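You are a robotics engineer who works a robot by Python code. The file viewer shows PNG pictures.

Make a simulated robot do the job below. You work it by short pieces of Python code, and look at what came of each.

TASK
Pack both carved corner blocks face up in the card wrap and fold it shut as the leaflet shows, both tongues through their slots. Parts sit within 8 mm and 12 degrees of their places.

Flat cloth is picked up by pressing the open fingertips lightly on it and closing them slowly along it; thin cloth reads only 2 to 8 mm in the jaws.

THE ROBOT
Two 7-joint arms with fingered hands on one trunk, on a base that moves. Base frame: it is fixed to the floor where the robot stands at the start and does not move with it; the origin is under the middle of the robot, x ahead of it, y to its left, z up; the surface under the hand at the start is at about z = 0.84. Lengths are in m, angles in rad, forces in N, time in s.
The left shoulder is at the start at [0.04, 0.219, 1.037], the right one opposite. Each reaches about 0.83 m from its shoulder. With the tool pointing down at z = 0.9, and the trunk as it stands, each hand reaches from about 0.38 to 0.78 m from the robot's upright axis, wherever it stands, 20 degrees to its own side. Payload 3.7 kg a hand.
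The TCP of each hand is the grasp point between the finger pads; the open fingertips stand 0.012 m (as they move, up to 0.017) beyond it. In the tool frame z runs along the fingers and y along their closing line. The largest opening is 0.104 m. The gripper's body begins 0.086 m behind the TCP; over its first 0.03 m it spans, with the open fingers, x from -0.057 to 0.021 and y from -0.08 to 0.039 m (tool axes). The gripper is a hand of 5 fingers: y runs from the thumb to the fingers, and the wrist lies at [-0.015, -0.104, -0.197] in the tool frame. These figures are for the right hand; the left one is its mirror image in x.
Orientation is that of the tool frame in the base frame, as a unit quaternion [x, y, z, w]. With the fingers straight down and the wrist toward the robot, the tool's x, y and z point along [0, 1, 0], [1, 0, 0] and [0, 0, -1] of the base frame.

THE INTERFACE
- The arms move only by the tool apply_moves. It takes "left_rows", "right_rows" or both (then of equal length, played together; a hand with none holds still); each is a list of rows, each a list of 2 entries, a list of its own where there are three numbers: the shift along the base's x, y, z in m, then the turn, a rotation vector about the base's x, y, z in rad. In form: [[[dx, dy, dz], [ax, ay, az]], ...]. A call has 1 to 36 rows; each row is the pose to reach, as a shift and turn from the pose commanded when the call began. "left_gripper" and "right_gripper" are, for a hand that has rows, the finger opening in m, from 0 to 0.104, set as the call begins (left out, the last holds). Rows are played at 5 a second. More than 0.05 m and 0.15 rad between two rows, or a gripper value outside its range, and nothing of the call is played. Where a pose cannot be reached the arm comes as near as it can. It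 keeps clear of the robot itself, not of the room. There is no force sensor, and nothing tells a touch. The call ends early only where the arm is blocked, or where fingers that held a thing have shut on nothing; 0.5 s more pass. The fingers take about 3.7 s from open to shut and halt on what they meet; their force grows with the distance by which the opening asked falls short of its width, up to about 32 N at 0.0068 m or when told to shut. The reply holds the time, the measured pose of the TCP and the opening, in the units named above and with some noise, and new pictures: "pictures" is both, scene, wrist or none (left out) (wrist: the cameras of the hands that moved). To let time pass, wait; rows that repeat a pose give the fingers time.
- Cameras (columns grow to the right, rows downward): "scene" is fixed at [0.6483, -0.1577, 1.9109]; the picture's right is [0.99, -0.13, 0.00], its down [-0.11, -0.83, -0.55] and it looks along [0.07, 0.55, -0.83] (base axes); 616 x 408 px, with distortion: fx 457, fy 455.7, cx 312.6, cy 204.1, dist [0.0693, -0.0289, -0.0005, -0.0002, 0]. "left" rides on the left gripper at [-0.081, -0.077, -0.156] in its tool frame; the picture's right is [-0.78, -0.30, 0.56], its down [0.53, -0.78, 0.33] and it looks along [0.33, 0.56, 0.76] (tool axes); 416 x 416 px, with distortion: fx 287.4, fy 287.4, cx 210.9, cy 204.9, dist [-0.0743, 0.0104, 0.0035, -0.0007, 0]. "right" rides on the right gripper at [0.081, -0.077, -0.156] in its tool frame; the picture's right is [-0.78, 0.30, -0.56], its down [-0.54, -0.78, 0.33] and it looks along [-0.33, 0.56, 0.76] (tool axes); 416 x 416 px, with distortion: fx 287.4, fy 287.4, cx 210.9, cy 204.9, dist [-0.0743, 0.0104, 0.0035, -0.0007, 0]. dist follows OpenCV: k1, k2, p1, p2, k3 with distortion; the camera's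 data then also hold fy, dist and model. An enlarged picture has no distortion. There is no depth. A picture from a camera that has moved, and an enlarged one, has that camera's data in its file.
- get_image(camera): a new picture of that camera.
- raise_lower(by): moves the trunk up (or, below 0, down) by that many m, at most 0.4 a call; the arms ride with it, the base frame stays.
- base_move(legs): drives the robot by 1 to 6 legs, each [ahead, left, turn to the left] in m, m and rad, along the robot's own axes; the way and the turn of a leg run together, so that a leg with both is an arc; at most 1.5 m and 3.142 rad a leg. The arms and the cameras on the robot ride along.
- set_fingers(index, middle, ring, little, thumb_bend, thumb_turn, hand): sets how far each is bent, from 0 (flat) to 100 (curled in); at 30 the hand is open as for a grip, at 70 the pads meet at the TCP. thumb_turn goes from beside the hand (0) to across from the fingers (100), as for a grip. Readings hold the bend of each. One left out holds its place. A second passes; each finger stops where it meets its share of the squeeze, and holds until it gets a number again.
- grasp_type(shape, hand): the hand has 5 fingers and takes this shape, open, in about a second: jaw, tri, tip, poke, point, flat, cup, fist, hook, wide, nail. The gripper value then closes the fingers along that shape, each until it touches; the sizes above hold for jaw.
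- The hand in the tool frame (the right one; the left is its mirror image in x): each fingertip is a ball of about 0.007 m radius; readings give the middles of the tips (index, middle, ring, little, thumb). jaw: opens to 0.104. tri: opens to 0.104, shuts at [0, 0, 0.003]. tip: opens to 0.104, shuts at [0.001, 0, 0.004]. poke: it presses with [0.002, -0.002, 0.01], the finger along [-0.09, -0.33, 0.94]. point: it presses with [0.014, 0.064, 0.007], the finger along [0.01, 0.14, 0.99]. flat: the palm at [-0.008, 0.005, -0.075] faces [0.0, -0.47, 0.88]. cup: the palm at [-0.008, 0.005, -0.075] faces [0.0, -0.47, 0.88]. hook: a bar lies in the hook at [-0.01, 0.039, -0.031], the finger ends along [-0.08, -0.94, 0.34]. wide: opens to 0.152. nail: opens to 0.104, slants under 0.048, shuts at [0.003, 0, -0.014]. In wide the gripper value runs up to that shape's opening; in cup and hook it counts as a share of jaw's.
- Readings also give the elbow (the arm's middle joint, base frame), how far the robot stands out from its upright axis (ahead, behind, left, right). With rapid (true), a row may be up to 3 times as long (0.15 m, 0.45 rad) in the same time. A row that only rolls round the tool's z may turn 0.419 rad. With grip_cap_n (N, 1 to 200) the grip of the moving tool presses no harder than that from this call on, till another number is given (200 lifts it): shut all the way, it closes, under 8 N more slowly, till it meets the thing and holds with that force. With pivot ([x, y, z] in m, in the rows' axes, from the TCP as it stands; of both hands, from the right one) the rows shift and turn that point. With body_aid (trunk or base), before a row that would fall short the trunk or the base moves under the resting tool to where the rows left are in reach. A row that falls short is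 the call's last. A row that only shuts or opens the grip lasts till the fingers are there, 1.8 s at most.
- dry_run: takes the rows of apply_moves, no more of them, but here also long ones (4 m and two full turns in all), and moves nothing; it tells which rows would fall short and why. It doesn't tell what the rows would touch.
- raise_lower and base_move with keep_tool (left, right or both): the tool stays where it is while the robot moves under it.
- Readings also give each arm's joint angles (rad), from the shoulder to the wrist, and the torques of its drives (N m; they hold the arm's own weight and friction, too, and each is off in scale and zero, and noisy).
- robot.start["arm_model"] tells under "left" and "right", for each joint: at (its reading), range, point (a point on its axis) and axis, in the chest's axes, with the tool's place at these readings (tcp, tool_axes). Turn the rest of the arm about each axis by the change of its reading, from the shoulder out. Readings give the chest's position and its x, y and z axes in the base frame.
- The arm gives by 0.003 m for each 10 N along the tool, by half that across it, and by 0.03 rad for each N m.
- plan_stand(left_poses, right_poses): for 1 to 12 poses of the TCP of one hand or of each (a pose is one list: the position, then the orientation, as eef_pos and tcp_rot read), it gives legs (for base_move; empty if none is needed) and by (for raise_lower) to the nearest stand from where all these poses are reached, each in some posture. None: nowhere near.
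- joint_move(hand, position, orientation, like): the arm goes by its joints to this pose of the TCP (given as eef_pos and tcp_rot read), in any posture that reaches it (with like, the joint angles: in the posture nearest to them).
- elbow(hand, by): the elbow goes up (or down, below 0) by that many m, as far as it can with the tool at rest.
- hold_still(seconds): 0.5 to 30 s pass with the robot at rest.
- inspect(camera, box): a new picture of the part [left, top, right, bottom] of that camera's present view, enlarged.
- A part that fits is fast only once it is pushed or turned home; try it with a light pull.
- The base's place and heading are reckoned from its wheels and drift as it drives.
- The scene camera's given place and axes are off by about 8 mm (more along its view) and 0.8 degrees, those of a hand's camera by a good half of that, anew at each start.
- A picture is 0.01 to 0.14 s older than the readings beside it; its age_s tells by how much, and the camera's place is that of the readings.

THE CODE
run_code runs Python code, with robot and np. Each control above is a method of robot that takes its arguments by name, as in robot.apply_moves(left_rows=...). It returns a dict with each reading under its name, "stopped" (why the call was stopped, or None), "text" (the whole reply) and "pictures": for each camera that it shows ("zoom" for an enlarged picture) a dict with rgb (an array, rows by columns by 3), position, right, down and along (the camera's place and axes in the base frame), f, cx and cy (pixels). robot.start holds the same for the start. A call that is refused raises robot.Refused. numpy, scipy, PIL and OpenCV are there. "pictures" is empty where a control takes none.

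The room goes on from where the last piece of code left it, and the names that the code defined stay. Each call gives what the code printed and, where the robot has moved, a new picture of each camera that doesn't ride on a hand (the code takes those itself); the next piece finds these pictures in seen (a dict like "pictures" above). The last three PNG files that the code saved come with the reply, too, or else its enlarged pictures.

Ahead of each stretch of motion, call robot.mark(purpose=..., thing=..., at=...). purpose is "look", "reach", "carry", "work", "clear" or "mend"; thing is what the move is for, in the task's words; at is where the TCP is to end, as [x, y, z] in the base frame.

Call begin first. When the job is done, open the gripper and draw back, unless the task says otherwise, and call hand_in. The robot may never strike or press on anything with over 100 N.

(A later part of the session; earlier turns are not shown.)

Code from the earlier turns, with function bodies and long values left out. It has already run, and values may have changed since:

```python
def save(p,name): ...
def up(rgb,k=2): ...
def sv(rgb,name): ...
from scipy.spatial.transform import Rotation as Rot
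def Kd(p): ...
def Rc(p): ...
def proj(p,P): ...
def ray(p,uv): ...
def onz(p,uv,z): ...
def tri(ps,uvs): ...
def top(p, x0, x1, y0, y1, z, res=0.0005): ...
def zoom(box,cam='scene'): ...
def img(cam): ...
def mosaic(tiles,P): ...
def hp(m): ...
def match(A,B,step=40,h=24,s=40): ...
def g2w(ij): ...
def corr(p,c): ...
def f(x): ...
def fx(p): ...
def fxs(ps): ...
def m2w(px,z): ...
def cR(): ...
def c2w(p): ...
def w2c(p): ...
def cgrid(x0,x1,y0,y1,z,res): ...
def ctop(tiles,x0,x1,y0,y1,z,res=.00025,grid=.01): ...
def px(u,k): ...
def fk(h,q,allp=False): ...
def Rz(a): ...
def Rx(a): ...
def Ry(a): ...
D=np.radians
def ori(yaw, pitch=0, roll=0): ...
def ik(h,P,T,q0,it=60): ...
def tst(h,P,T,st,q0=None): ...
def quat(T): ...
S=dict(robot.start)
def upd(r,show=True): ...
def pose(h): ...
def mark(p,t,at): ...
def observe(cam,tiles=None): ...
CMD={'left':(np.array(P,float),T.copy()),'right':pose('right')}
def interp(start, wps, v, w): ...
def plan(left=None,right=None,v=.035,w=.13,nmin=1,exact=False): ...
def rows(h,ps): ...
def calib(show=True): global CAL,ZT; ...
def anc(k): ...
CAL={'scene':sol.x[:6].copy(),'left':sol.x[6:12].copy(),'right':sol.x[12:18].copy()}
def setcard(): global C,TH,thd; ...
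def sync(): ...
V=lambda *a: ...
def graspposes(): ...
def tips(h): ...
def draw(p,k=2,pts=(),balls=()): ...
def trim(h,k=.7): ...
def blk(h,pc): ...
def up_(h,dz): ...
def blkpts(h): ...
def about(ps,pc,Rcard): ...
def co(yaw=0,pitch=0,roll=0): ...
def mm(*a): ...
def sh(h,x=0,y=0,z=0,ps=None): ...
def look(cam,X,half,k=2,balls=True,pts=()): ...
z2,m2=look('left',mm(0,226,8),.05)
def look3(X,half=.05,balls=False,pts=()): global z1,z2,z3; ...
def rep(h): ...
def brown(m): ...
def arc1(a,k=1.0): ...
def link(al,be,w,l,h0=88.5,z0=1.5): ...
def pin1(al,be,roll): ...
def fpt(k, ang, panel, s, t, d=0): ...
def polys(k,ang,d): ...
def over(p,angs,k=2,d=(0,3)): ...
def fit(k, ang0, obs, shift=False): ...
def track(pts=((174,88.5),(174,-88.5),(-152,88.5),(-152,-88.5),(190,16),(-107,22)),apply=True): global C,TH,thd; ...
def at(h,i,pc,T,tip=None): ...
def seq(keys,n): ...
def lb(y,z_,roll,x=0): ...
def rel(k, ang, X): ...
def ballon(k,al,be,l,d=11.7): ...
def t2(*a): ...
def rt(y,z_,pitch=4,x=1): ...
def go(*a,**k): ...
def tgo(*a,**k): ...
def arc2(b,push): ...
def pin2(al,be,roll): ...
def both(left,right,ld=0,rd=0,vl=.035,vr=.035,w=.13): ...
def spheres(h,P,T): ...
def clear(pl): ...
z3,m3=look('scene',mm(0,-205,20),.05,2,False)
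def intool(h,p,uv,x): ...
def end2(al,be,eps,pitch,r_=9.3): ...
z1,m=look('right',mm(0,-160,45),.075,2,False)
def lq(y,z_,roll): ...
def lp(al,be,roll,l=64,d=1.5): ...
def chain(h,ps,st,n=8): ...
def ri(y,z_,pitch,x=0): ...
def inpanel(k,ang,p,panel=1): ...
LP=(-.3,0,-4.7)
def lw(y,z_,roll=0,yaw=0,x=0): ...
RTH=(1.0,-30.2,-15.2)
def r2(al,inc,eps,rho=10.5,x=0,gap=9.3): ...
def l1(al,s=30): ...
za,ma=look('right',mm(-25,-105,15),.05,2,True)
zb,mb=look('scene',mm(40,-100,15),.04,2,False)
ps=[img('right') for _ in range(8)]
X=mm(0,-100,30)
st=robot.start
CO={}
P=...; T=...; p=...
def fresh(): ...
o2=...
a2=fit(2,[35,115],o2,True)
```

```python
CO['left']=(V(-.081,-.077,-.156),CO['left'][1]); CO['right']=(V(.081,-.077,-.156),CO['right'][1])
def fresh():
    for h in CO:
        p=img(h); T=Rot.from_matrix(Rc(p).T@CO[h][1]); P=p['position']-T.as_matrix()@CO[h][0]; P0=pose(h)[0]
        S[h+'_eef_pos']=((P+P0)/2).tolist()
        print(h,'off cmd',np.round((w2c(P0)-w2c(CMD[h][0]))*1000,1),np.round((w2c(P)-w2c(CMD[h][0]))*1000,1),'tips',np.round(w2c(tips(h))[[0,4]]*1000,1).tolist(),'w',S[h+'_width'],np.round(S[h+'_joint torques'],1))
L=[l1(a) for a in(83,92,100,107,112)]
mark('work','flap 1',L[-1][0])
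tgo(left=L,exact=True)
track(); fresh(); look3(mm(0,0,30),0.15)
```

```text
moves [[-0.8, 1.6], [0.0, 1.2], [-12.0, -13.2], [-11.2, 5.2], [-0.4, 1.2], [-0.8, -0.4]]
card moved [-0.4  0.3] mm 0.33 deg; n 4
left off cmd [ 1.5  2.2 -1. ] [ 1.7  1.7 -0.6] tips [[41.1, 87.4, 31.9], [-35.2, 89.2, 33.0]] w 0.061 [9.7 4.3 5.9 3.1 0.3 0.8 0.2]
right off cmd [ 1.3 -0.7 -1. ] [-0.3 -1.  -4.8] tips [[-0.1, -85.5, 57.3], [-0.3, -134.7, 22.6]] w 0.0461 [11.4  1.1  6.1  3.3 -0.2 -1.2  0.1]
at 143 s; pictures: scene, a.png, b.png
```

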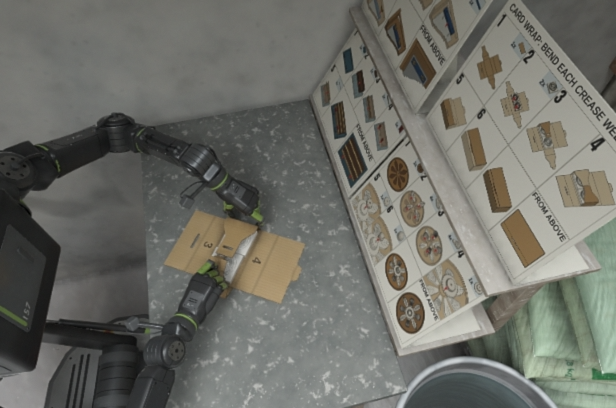

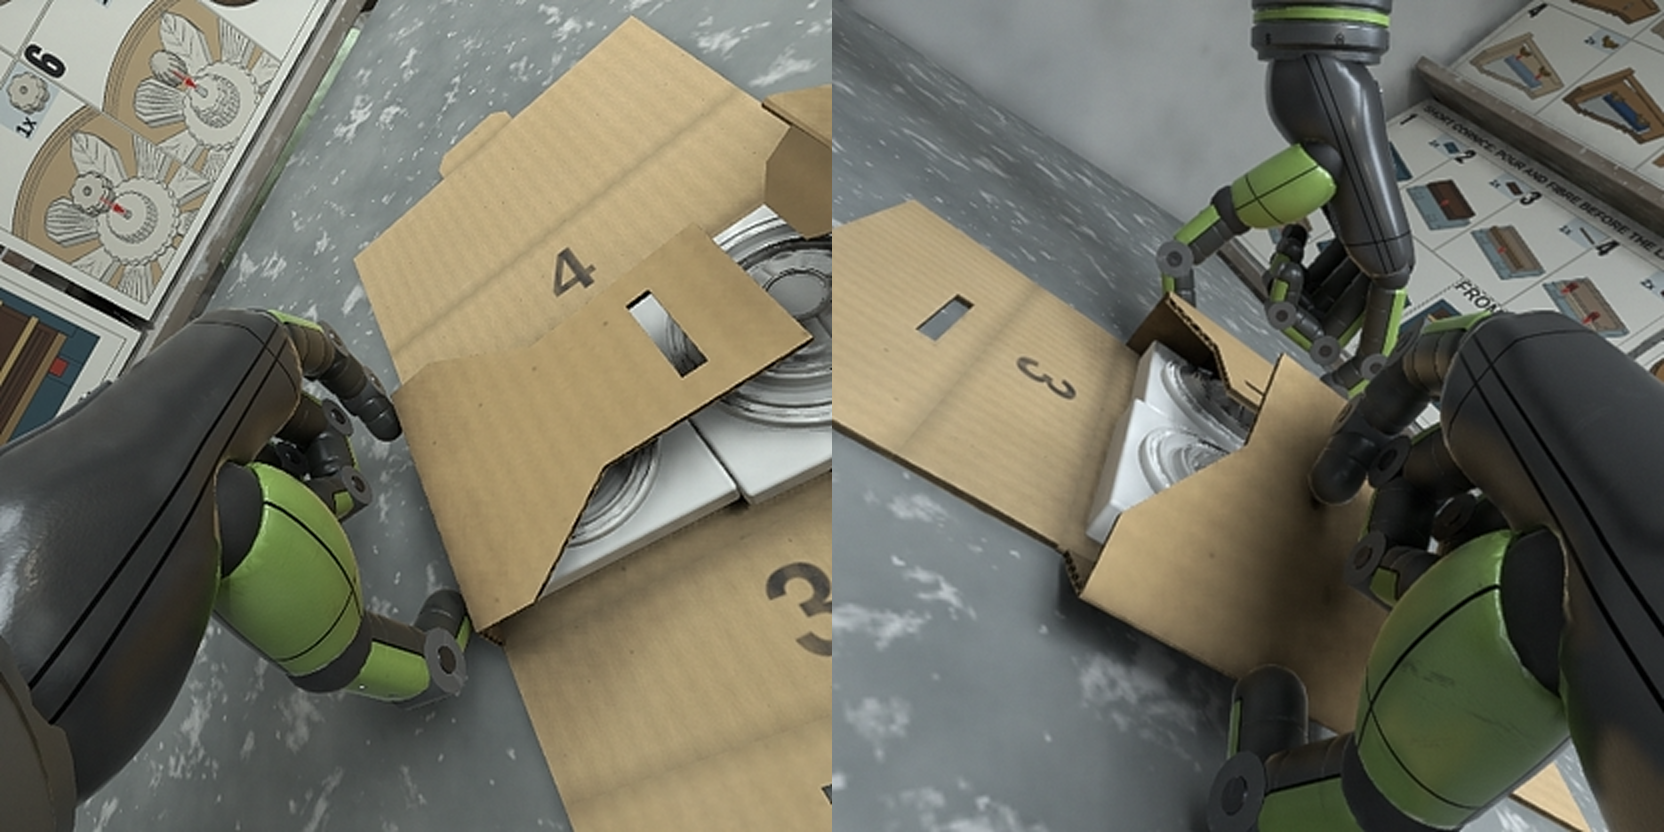

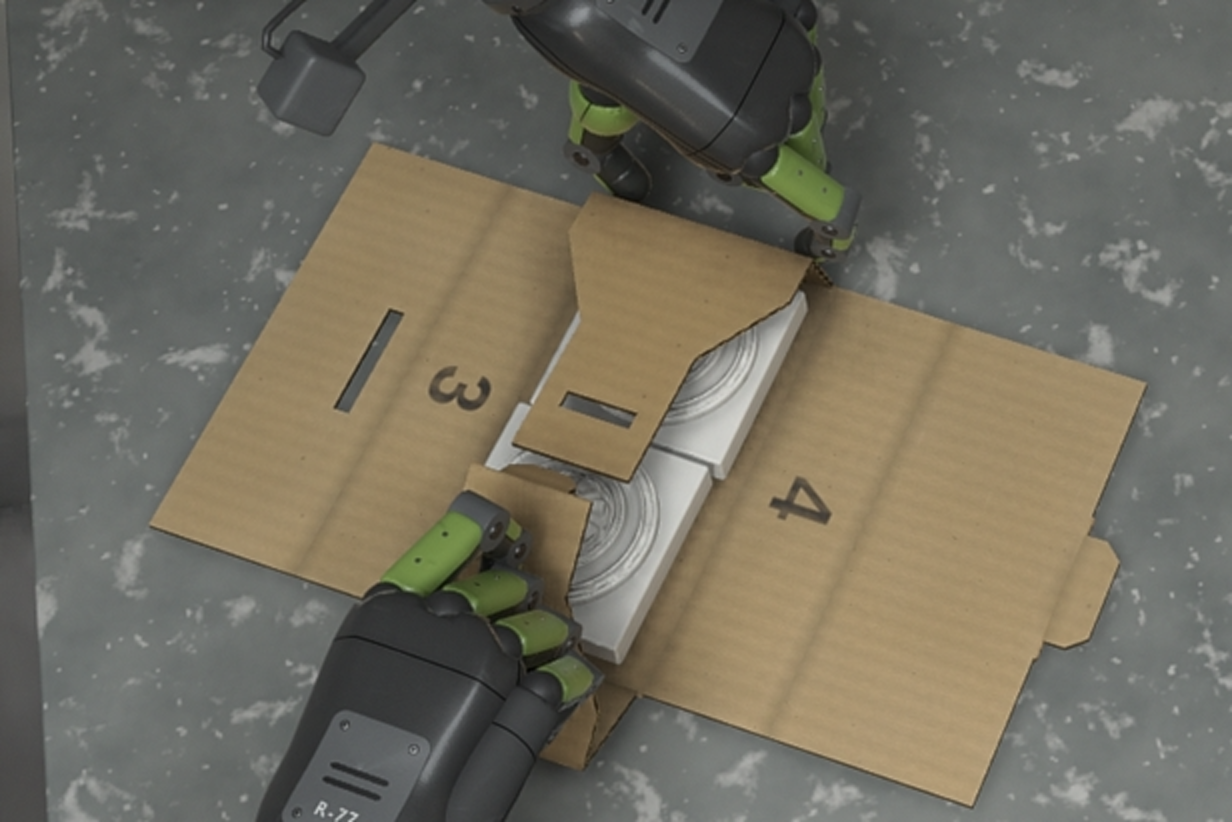

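```python
def r3(al,eps,pitch,rho=10.3,x=0):
    H=fpt(2,[al,0],1,0,0,1.5); return rt(H[1]-rho*np.cos(D(eps)),H[2]+rho*np.sin(D(eps)),pitch,x)
R=[r3(32,26,34,9.6),r3(42,18,33,9.6),r3(54,3,32),r3(67,-12,30),r3(80,-20,28,11)]
mark('work','flap 2',r3(110,-22,18)[0])
tgo(right=R,exact=True)
track(); fresh(); look3(mm(0,0,30),0.15)
```

```text
err right [-0.8 -1.6  3.9] 0.005
  moves [[-2.4, 13.2], [0.0, 12.8], [-2.8, 8.4], [0.0, 8.0], [-1.2, 12.8], [-1.6, 8.4]]
card moved [-1.2 10.3] mm 0.84 deg; n 6
left off cmd [0.2 0.8 0.3] [-0.2  1.1 -0.4] tips [[40.1, 76.0, 32.7], [-33.9, 76.6, 34.1]] w 0.061 [10.2  3.9  5.6  3.   0.5  0.9  0.2]
right off cmd [-0.  -1.8  3.9] [-0.1 -1.6  2. ] tips [[1.2, -63.4, 67.9], [0.3, -118.9, 41.1]] w 0.0458 [11.  -1.1  4.4  0.8 -0.2 -0.6  0.1]
at 145 s; pictures: scene, a.png, b.png
```

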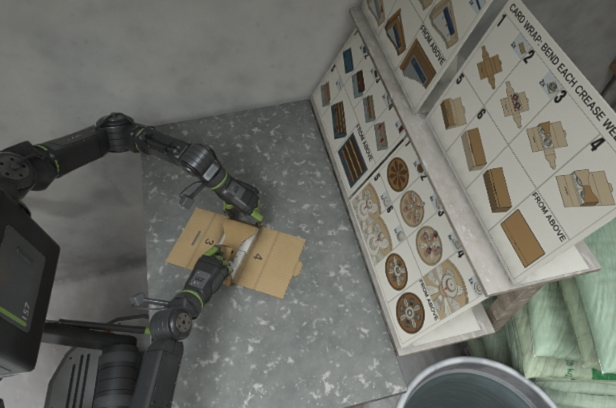

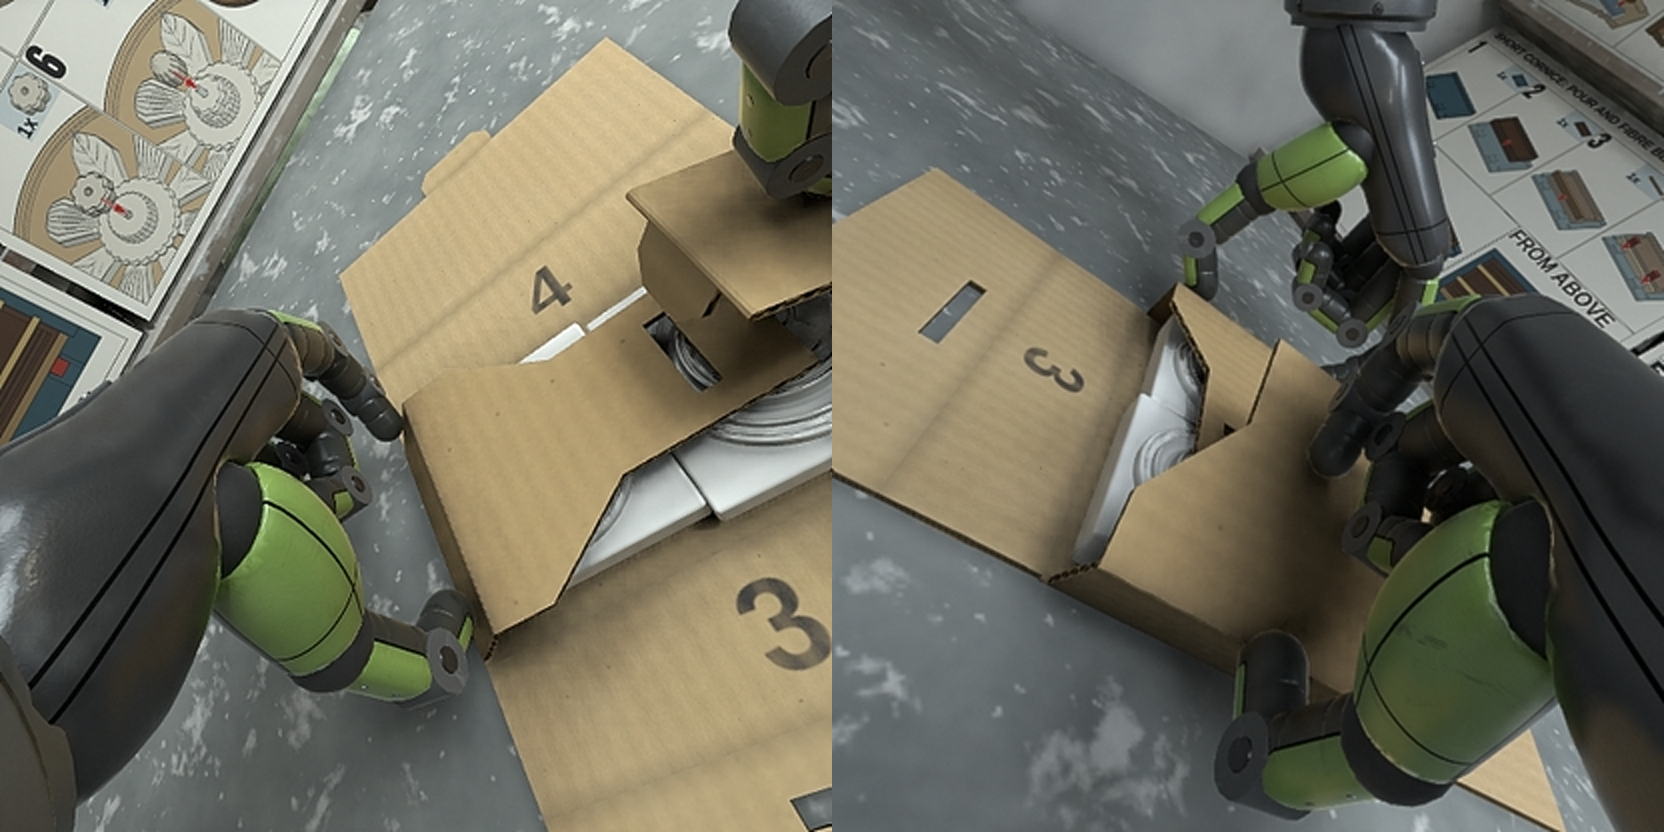

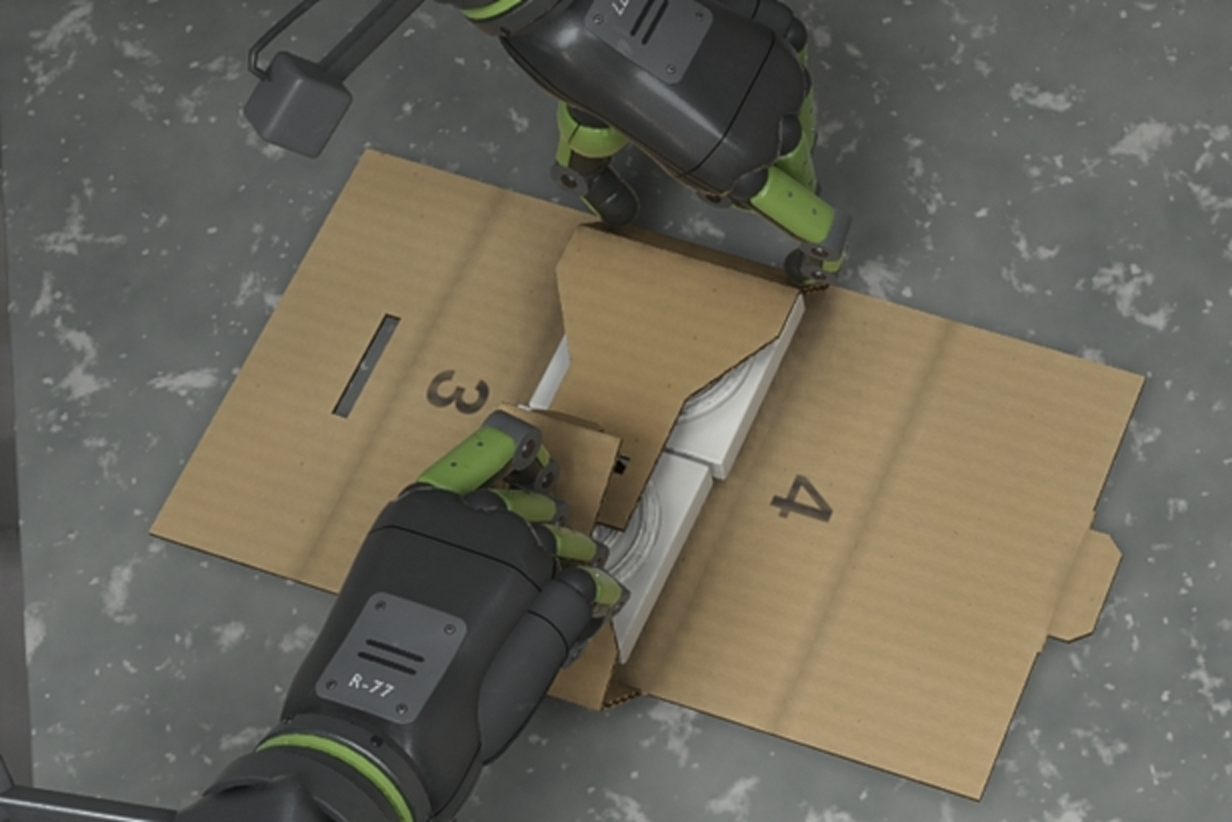

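```python
a1=fit(1,[120,60],[(z2,(497,634),1,0,-45.3,3),(z2,(556,605),1,20.3,-45.3,3),(z2,(623,474),1,55.3,-23.2,3),(z2,(642,325),1,84.3,13.8,3),(z2,(699,391),1,84.3,-13.8,3),(z3,(626,527),1,110.8,23.2,3),(z3,(801,289),1,0,45.3,3)])
a2=fit(2,[60,100,80],[(z1,(266,566),1,0,-45.3,3),(z1,(300,491),1,20.3,-45.3,3),(z1,(417,425),1,54.5,-23.2,3),(z1,(447,338),1,89,-23.2,3),(z3,(603,708),1,0,45.3,3),(z3,(619,438),1,89,23.2,3),(z2,(626,193),1,89,23.2,3),(z2,(752,313),1,89,-23.2,3),(z2,(643,282),2,15.2,6.8,3),(z2,(677,320),2,15.2,-6.8,3)])
R=[rt(-114,34,28,0),rt(-107,33,28,0),rt(-101,32.5,27,0),rt(-95,32,25,0)]
L=[l1(122,27),l1(118,24),l1(114,22),l1(112,22)]
tgo(left=L,right=R,exact=True)
track(); fresh(); look3(mm(0,0,30),0.12)
```

```text
flap 1 angles [126.6  54.3] shift [-0.7  0.6] res mm [-1.2 -0.6 -1.2 -1.  -0.6 -0.3 -0.2  0.  -0.8  0.2 -2.1  1.3 -1.7  0.8]
flap 2 angles [56.7 99.2 89.8] shift [0.3 0.6] res mm [-0.1 -0.9  0.1 -1.2 -0.6 -0.2 -0.4  0.2 -1.8  0.7  0.5  1.6 -0.5 -0.7 -1.  -0.2  0.3  0.1 -0.5 -0.7]
  moves [[-1.6, 5.2], [0.4, 4.8], [-14.0, -14.0], [-10.8, 10.8], [-0.8, 5.2], [-0.8, 1.6]]
card moved [-0.6  2.9] mm 0.68 deg; n 4
left off cmd [ 1.3  3.2 -1.4] [ 3.6  0.3 -2. ] tips [[40.9, 87.7, 23.4], [-34.8, 88.8, 25.6]] w 0.0607 [9.5 4.8 6.4 3.2 0.1 0.8 0.2]
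right off cmd [ 0.7  0.8 -0.8] [-0.4 -0.6 -2.4] tips [[0.2, -43.0, 55.0], [-1.7, -99.9, 28.0]] w 0.0467 [12.4  0.3  6.1  2.2 -0.3 -0.8  0.2]
at 147 s; pictures: scene, a.png, b.png
```

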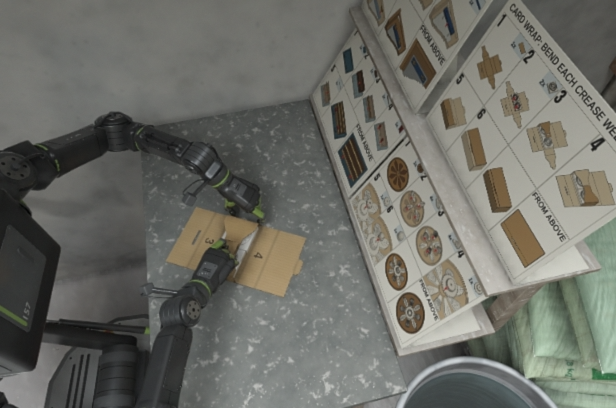

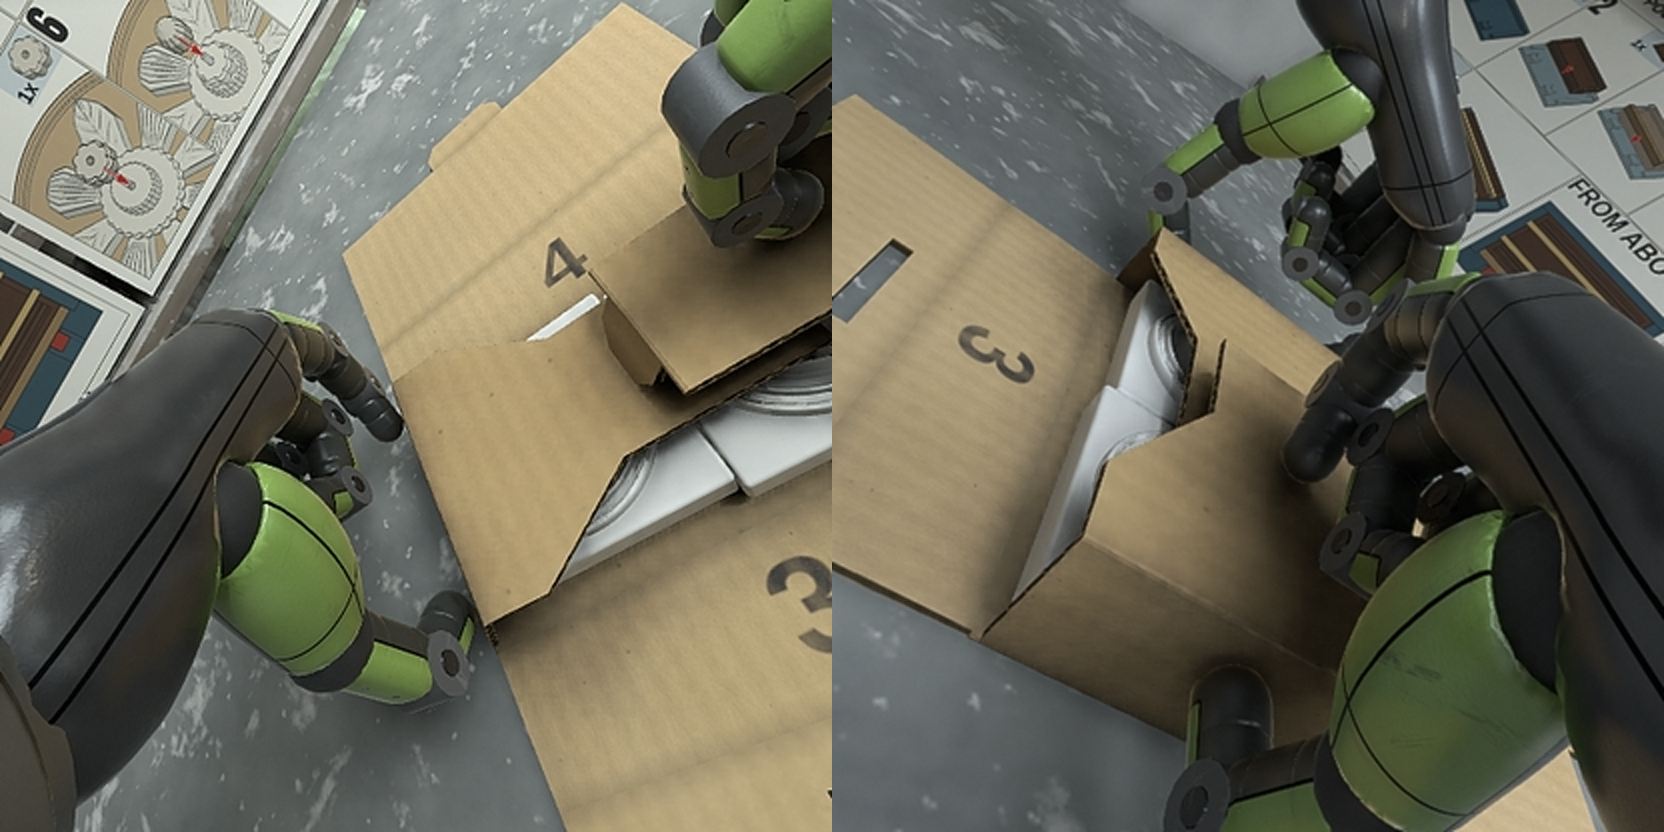

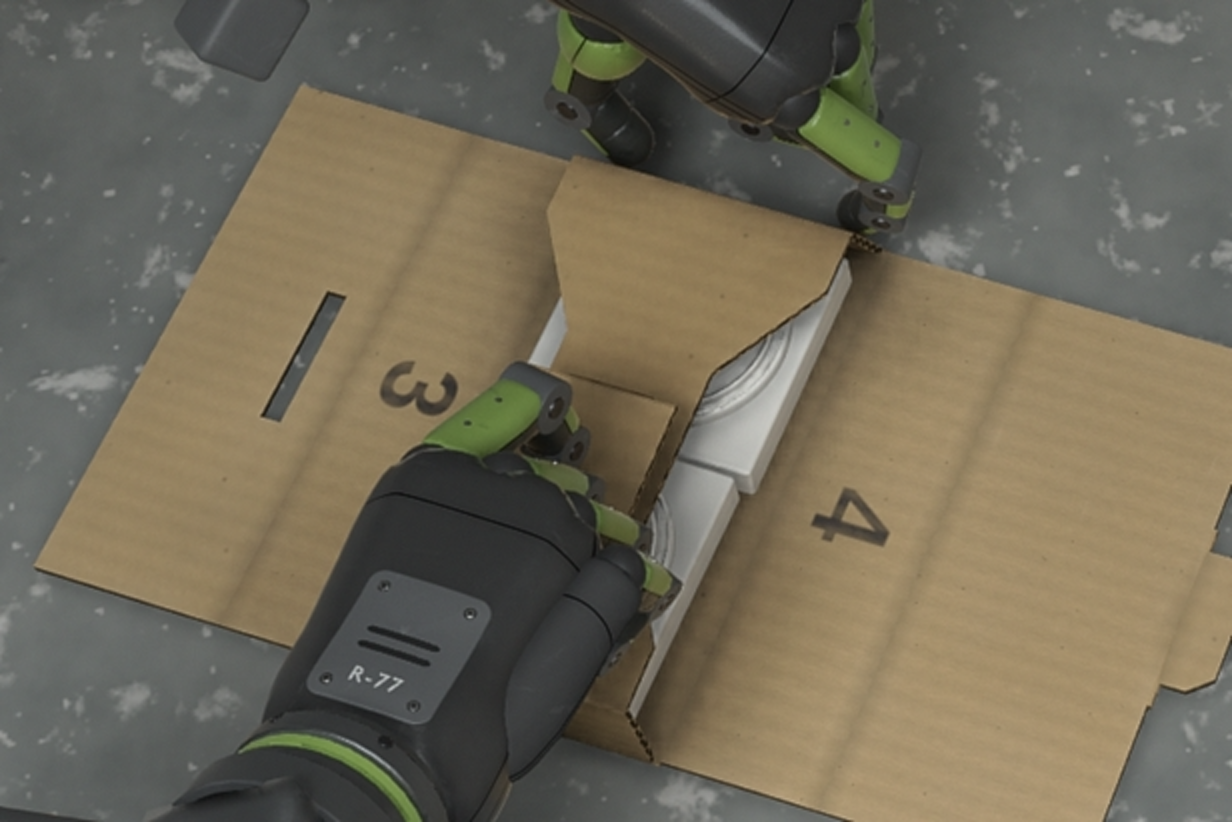

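```python
a1=fit(1,[110,70],[(z2,(485,623),1,0,-45.3,3),(z2,(549,594),1,20.3,-45.3,3),(z2,(623,455),1,55.3,-23.2,3),(z3,(850,235),1,0,45.3,3),(z3,(708,372),1,55.3,23.2,3)])
a2=fit(2,[90,90,85],[(z1,(252,533),1,0,-45.3,3),(z1,(274,461),1,20.3,-45.3,3),(z1,(382,412),1,54.5,-23.2,3),(z1,(394,337),1,89,-23.2,3),(z3,(626,712),1,0,45.3,3),(z3,(673,406),1,89,23.2,3),(z2,(590,267),1,89,23.2,3),(z2,(686,389),1,89,-23.2,3),(z2,(610,350),2,15.2,6.8,3),(z2,(640,385),2,15.2,-6.8,3)])
R=[rt(-93,32.5,26,0),rt(-88,32,26,0),rt(-84.5,31.5,26,0)]
L=[l1(112,21),l1(111,20),l1(110,19)]
tgo(left=L,right=R,exact=True)
track(); fresh(); look3(mm(0,0,30),0.12)
```

```text
flap 1 angles [115.3  63.8] shift [ 0.7 -0.3] res mm [ 0.1  1.3 -0.2  0.3  0.1 -0.   0.3  0.9  0.5 -0.1]
flap 2 angles [84.  91.9 70. ] shift [0.1 0.2] res mm [ 0.9 -0.6  1.2 -1.   0.8 -0.3  0.8 -0.3 -0.8  0.3  0.1  1.1  0.3  0.6  1.2  1.2  0.5 -0.2 -0.7 -0.2]
  moves [[-1.2, 7.2], [2.0, 7.2], [-1.2, 1.2], [2.0, 1.2], [0.0, 7.6], [0.0, 1.6]]
card moved [0.4 3.9] mm 1.07 deg; n 6
left off cmd [0.7 1.7 1. ] [3.1 1.6 1.3] tips [[39.9, 88.1, 23.8], [-35.3, 91.0, 24.7]] w 0.061 [9.  5.1 5.5 3.2 0.3 0.7 0.2]
right off cmd [ 0.6 -0.3 -0.1] [ 1.2 -2.3 -2. ] tips [[-0.0, -35.3, 55.9], [-1.4, -90.7, 29.0]] w 0.0459 [13.2 -2.3  7.1  2.2 -0.4 -1.5  0.2]
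at 148 s; pictures: scene, a.png, b.png
```

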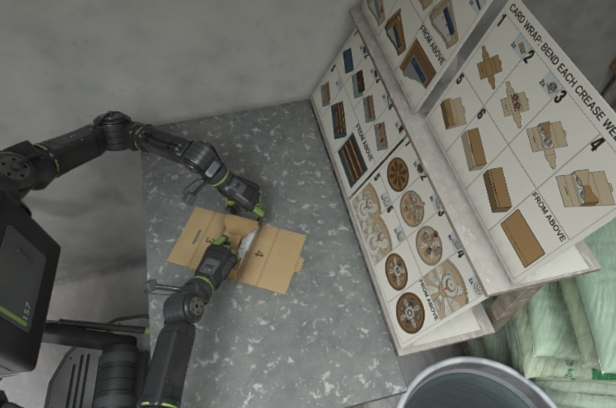

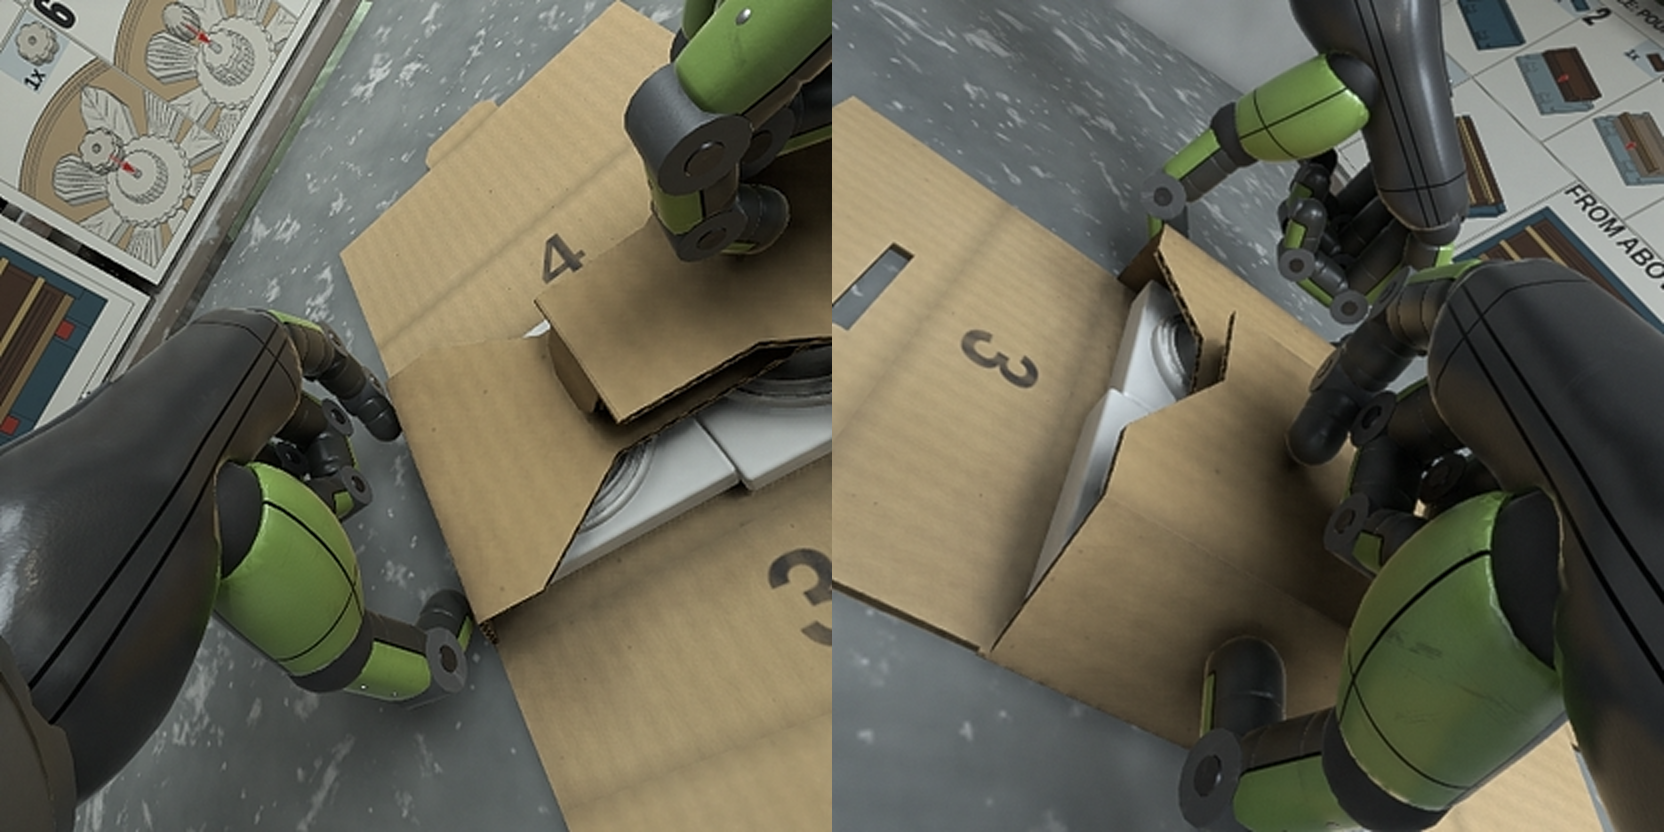

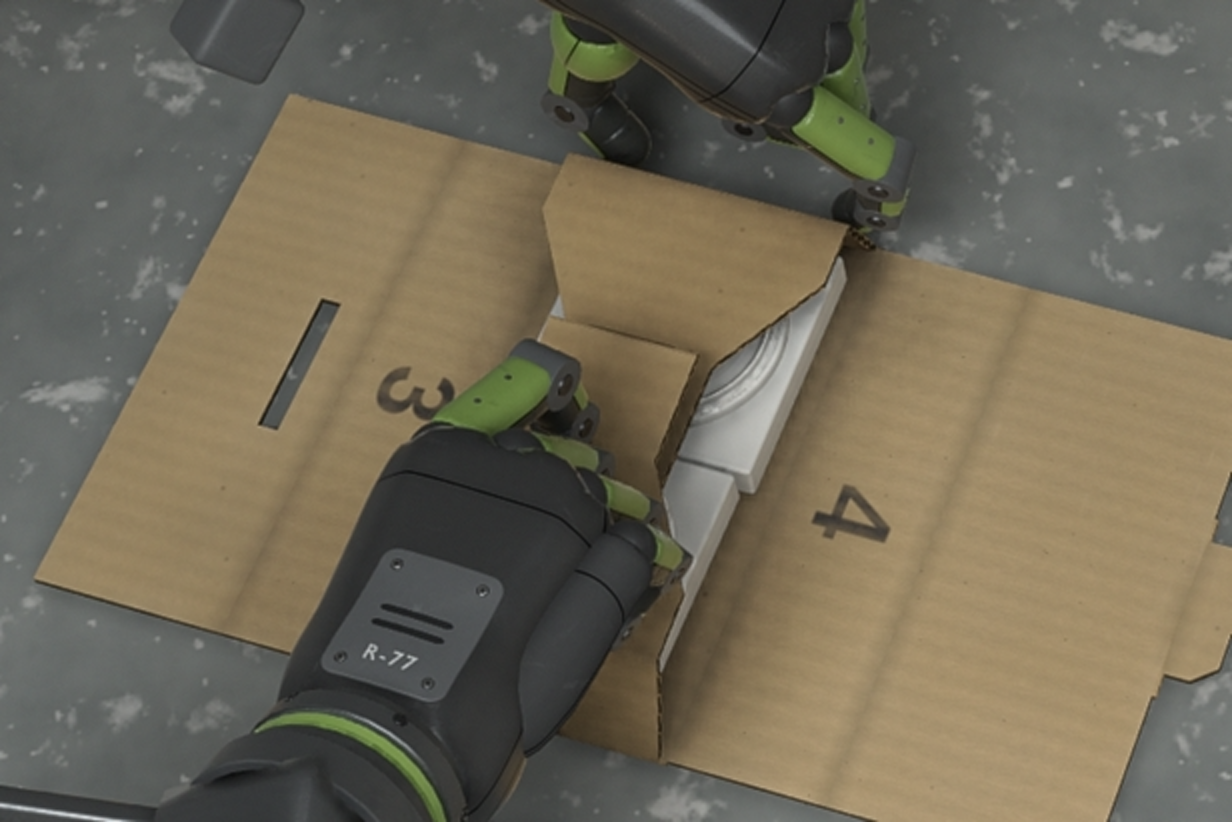

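```python
a1=fit(1,[110,70],[(z2,(480,621),1,0,-45.3,3),(z2,(543,590),1,20.3,-45.3,3),(z2,(617,451),1,55.3,-23.2,3),(z3,(848,227),1,0,45.3,3),(z3,(714,365),1,55.3,23.2,3)])
a2=fit(2,[100,80,85],[(z1,(272,495),1,0,-45.3,3),(z1,(293,427),1,20.3,-45.3,3),(z1,(392,381),1,54.5,-23.2,3),(z1,(402,311),1,89,-23.2,3),(z3,(657,658),1,0,45.3,3),(z3,(694,354),1,89,23.2,3),(z2,(536,299),1,89,23.2,3),(z2,(618,419),1,89,-23.2,3),(z2,(557,374),2,15.2,6.8,3),(z2,(585,411),2,15.2,-6.8,3)])
print(inpanel(2,a2,w2c(tips('right'))[[0]]*1000),inpanel(2,a2,w2c(tips('right'))[[4]]*1000,0),inpanel(1,a1,w2c(tips('left'))[[0,4]]*1000,0), inpanel(1,a1,fpt(2,a2,2,15.2,0,1.5)))
za,ma=look('left',mm(0,10,40),.035,2,False); sv(np.hstack([ma,over(za,{1:a1,2:a2})]),'a.png')
```

```text
flap 1 angles [111.   69.8] shift [ 1.  -0.1] res mm [ 0.3  0.7  0.3  0.1  0.5  0.1  0.8 -0.2 -0.3 -0.3]
flap 2 angles [110.7  63.2  70.2] shift [ 1.1 -0.8] res mm [ 0.5 -1.9  0.4 -1.8 -0.1 -0.8  0.3 -1.1  0.6  0.5  1.6  1.1  1.  -0.2  1.6  0.7  0.8  0.3 -0.9 -0.4]
[[40. -0. 13.]] [[25.  -1.4 13.2]] [[ 21.   39.9   9.1]
 [ 20.8 -35.3  12.1]] [53.7  0.   1.6]
at 148 s; pictures: a.png
```

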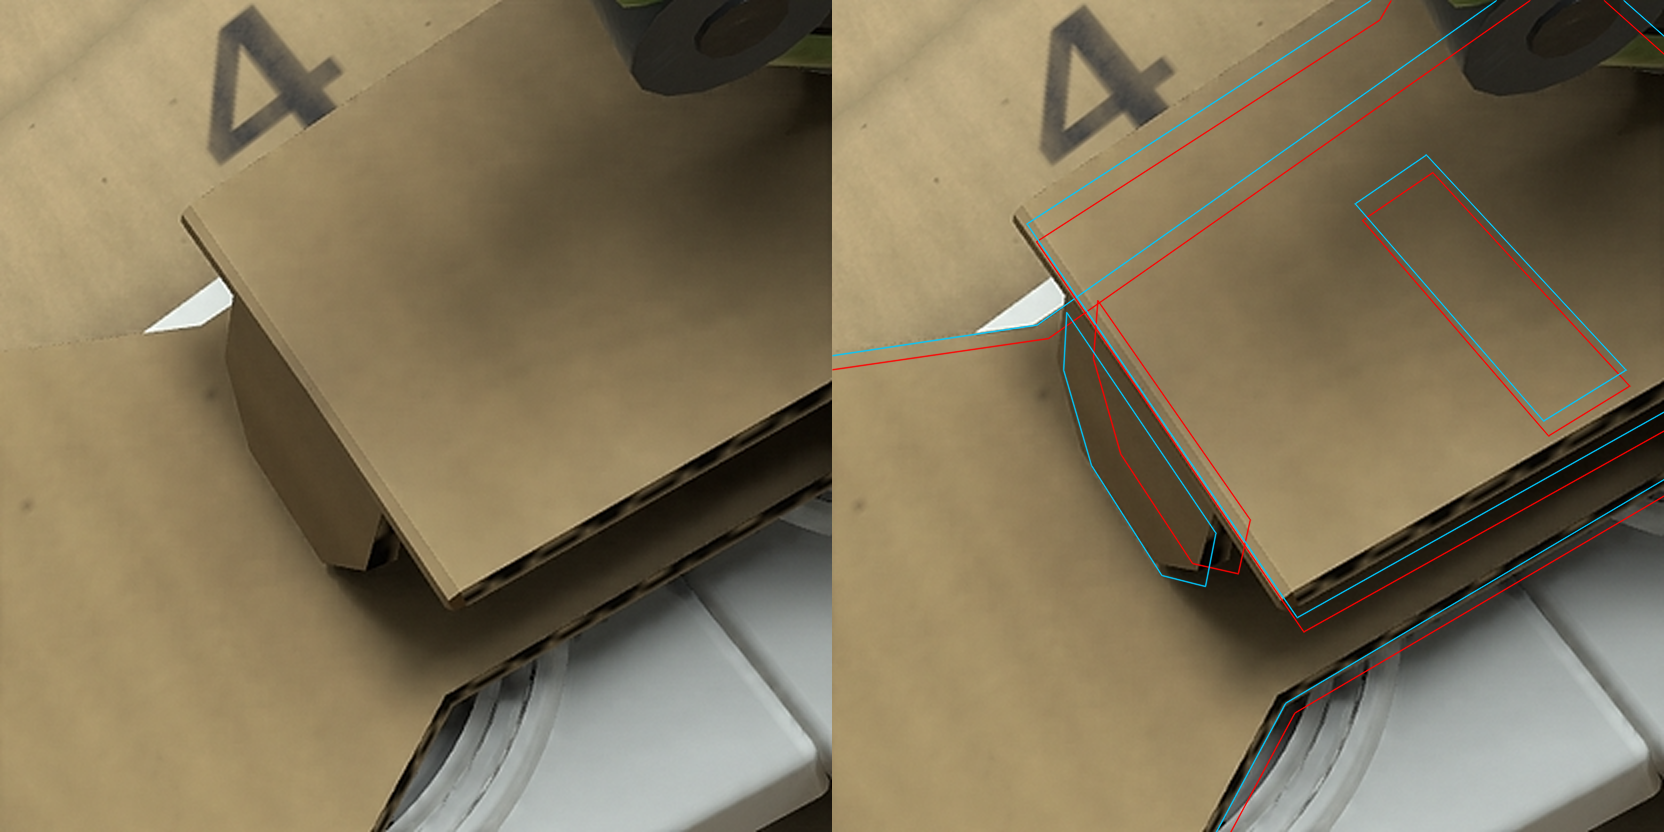

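```python
print(np.round(w2c(CMD['left'][0]+CMD['left'][1]@V(*LP)/1000)*1000,1),np.round(w2c(CMD['right'][0]+CMD['right'][1]@V(*RTH)/1000)*1000,1))
L=[lw(86,32,0,1),lw(88.5,34.5,0,1)]; R=[rt(-98,32.5,30,0),rt(-110,32,31,0)]
mark('work','tongue of flap 2',R[-1][0])
tgo(left=L,right=R,v=.005,nmin=5)
track(); fresh(); look3(mm(0,0,40),0.09)
```

```text
[ 1.2 86.8 23.5] [ -2.  -88.4  31.5]
  moves [[-0.4, 1.6], [1.6, 1.2], [-0.8, -2.4], [-9.2, 14.0], [0.4, 1.6], [0.4, -2.4]]
card moved [ 0.6 -0.8] mm 0.71 deg; n 5
left off cmd [2.7 1.7 0.1] [ 3.2  0.5 -0.4] tips [[41.6, 90.3, 33.5], [-33.5, 90.4, 35.7]] w 0.0603 [ 9.5  5.   6.   3.  -0.   0.8  0.2]
right off cmd [ 0.7 -1.8 -1.3] [-0.2 -1.  -2.3] tips [[-0.8, -58.6, 60.4], [-1.8, -111.4, 28.7]] w 0.0461 [12.7  0.4  6.1  2.2 -0.2 -1.   0.1]
at 150 s; pictures: scene, a.png, b.png
```

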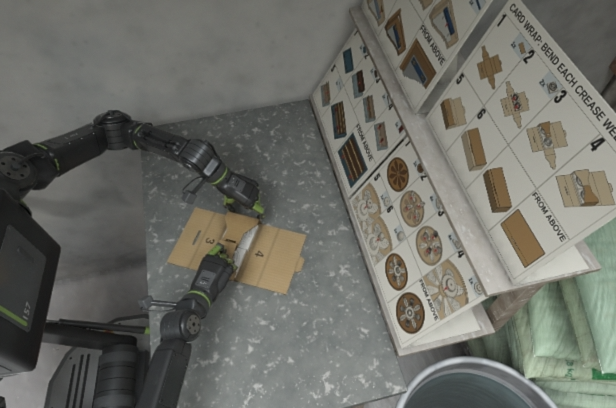

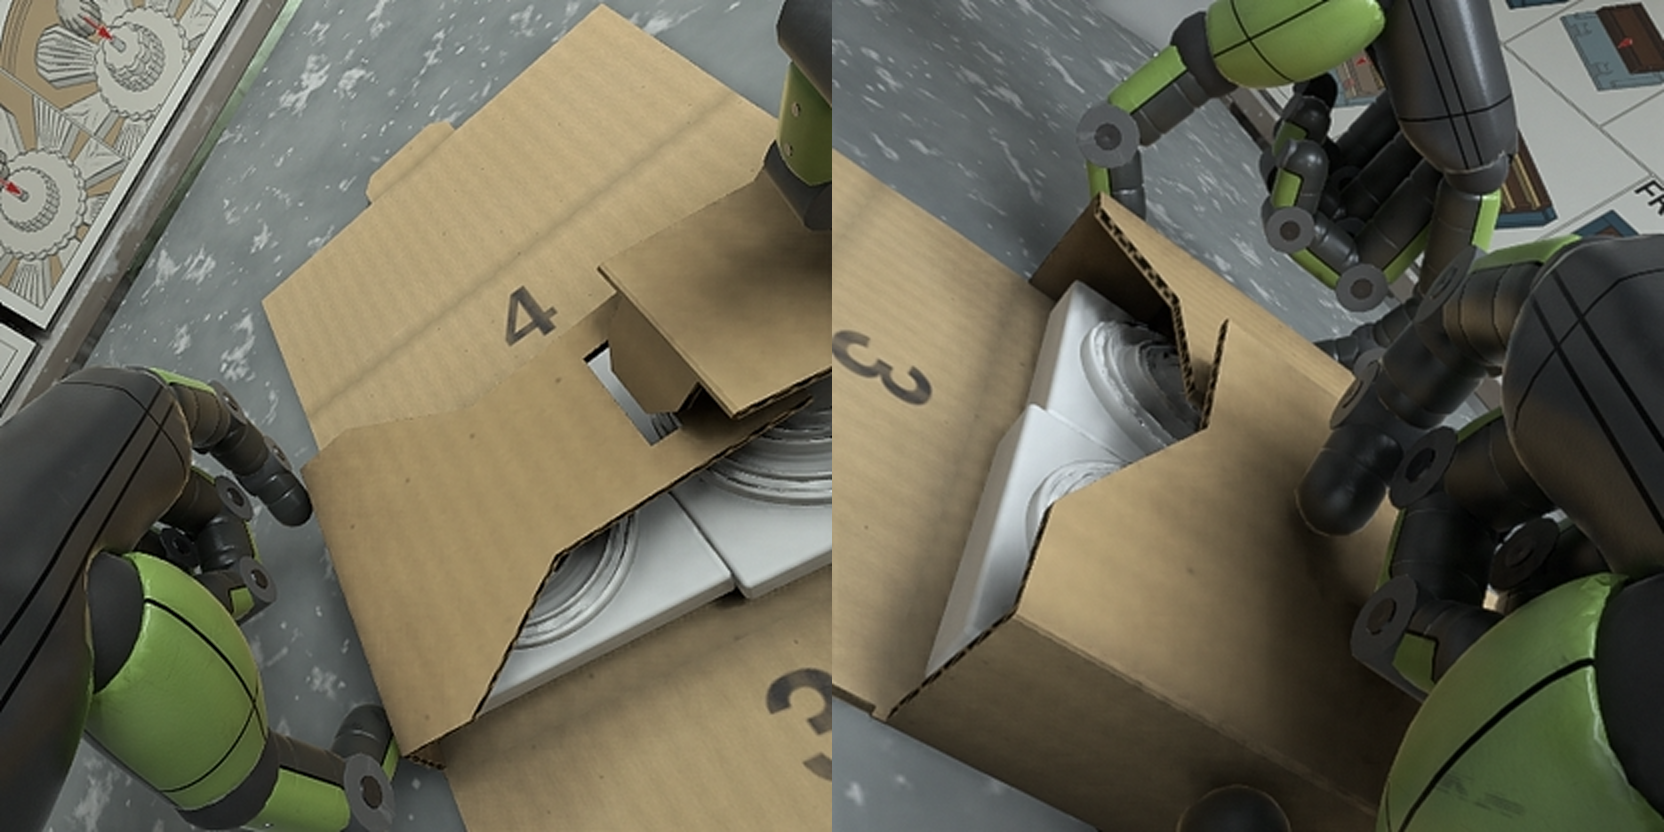

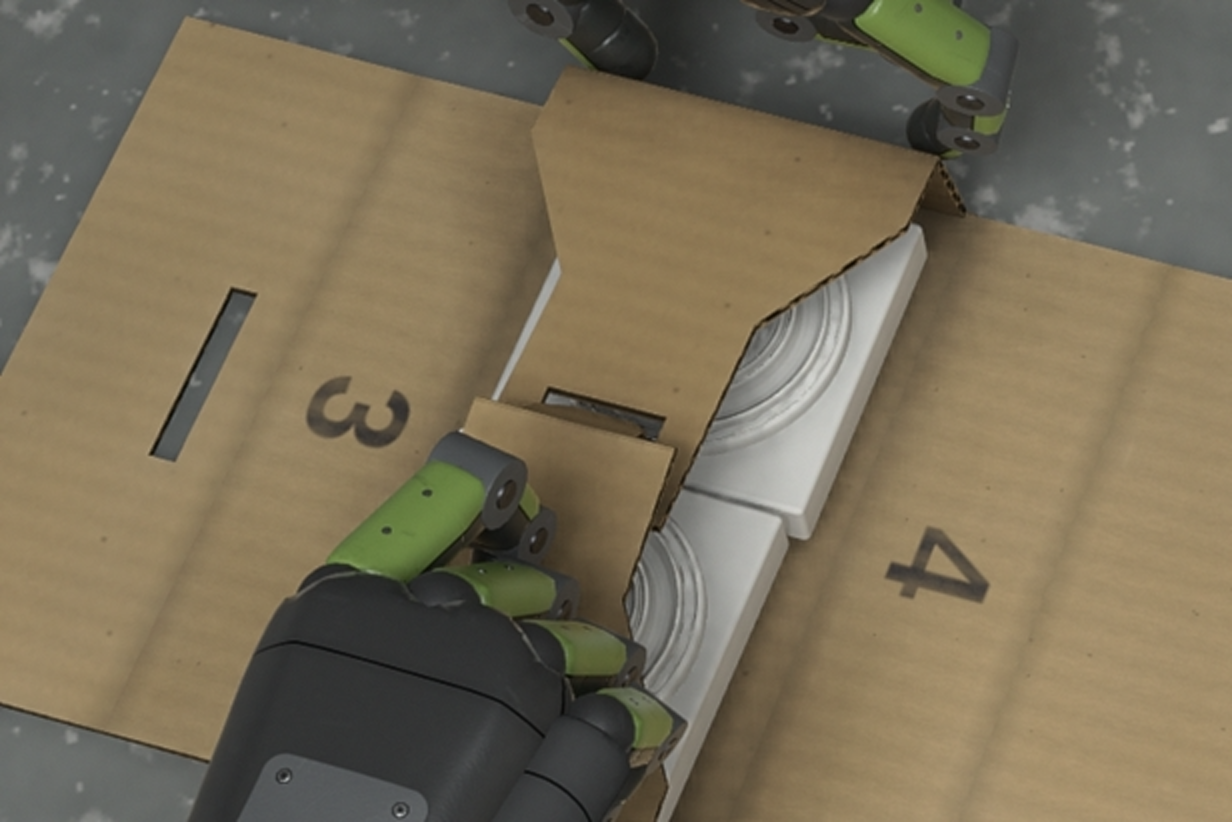

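```python
a1=fit(1,[100,70],[(z2,(403,757),1,0,-45.3,3),(z2,(472,718),1,20.3,-45.3,3),(z2,(556,556),1,55.3,-23.2,3),(z2,(583,358),1,84.3,13.8,3),(z2,(651,446),1,84.3,-13.8,3),(z2,(679,429),1,91.3,-13.8,3),(z3,(941,157),1,0,45.3,3),(z3,(755,323),1,55.3,23.2,3),(z3,(548,388),1,84.3,-13.8,3),(z3,(666,418),1,84.3,13.8,3),(z1,(269,193),1,0,-45.3,3),(z1,(348,297),1,55.3,-23.2,3)])
a2=fit(2,[70,95,75],[(z1,(186,614),1,0,-45.3,3),(z1,(222,504),1,20.3,-45.3,3),(z1,(376,428),1,54.5,-23.2,3),(z1,(395,319),1,89,-23.2,3),(z3,(476,398),1,89,-23.2,3),(z3,(673,449),1,89,23.2,3),(z2,(599,266),1,89,23.2,3),(z2,(735,413),1,89,-23.2,3),(z2,(612,369),2,15.2,6.8,3),(z2,(646,414),2,15.2,-6.8,3)])
print(inpanel(2,a2,w2c(tips('right'))[[0]]*1000),inpanel(2,a2,w2c(tips('right'))[[4]]*1000,0),inpanel(1,a1,w2c(tips('left'))[[0,4]]*1000,0), inpanel(1,a1,[fpt(2,a2,2,15.2,0,d) for d in(0,3)]))
za,ma=look('left',mm(0,-10,48),.03,2,False); zb,mb=look('right',mm(-15,-10,48),.03,2,False); sv(np.hstack([ma,mb]),'a.png')
```

```text
flap 1 angles [102.4  71.2] shift [0.8 0.2] res mm [ 0.1  0.2 -0.2  0.9 -0.1  0.3  0.1  0.4  0.   0.1  0.7 -0.6 -0.4  0.4  0.3  0.4  0.  -0.2  0.  -0.   0.7 -0.9  0.8  0. ]
flap 2 angles [69.4 97.4 68. ] shift [0.5 0.5] res mm [ 0.8 -0.9  0.7 -0.6  0.5  0.3  1.  -0.2 -0.7  0.3  0.2  0.7  0.6 -0.   0.8  0.6  0.1  0.9  0.1  0.3]
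[[47.9 -0.8 10.8]] [[33.6 -1.8 13.4]] [[ 30.9  41.6  10.1]
 [ 33.  -33.5  10.7]] [[89.8  0.   0.6]
 [87.6  0.   2.6]]
at 150 s; pictures: a.png
```

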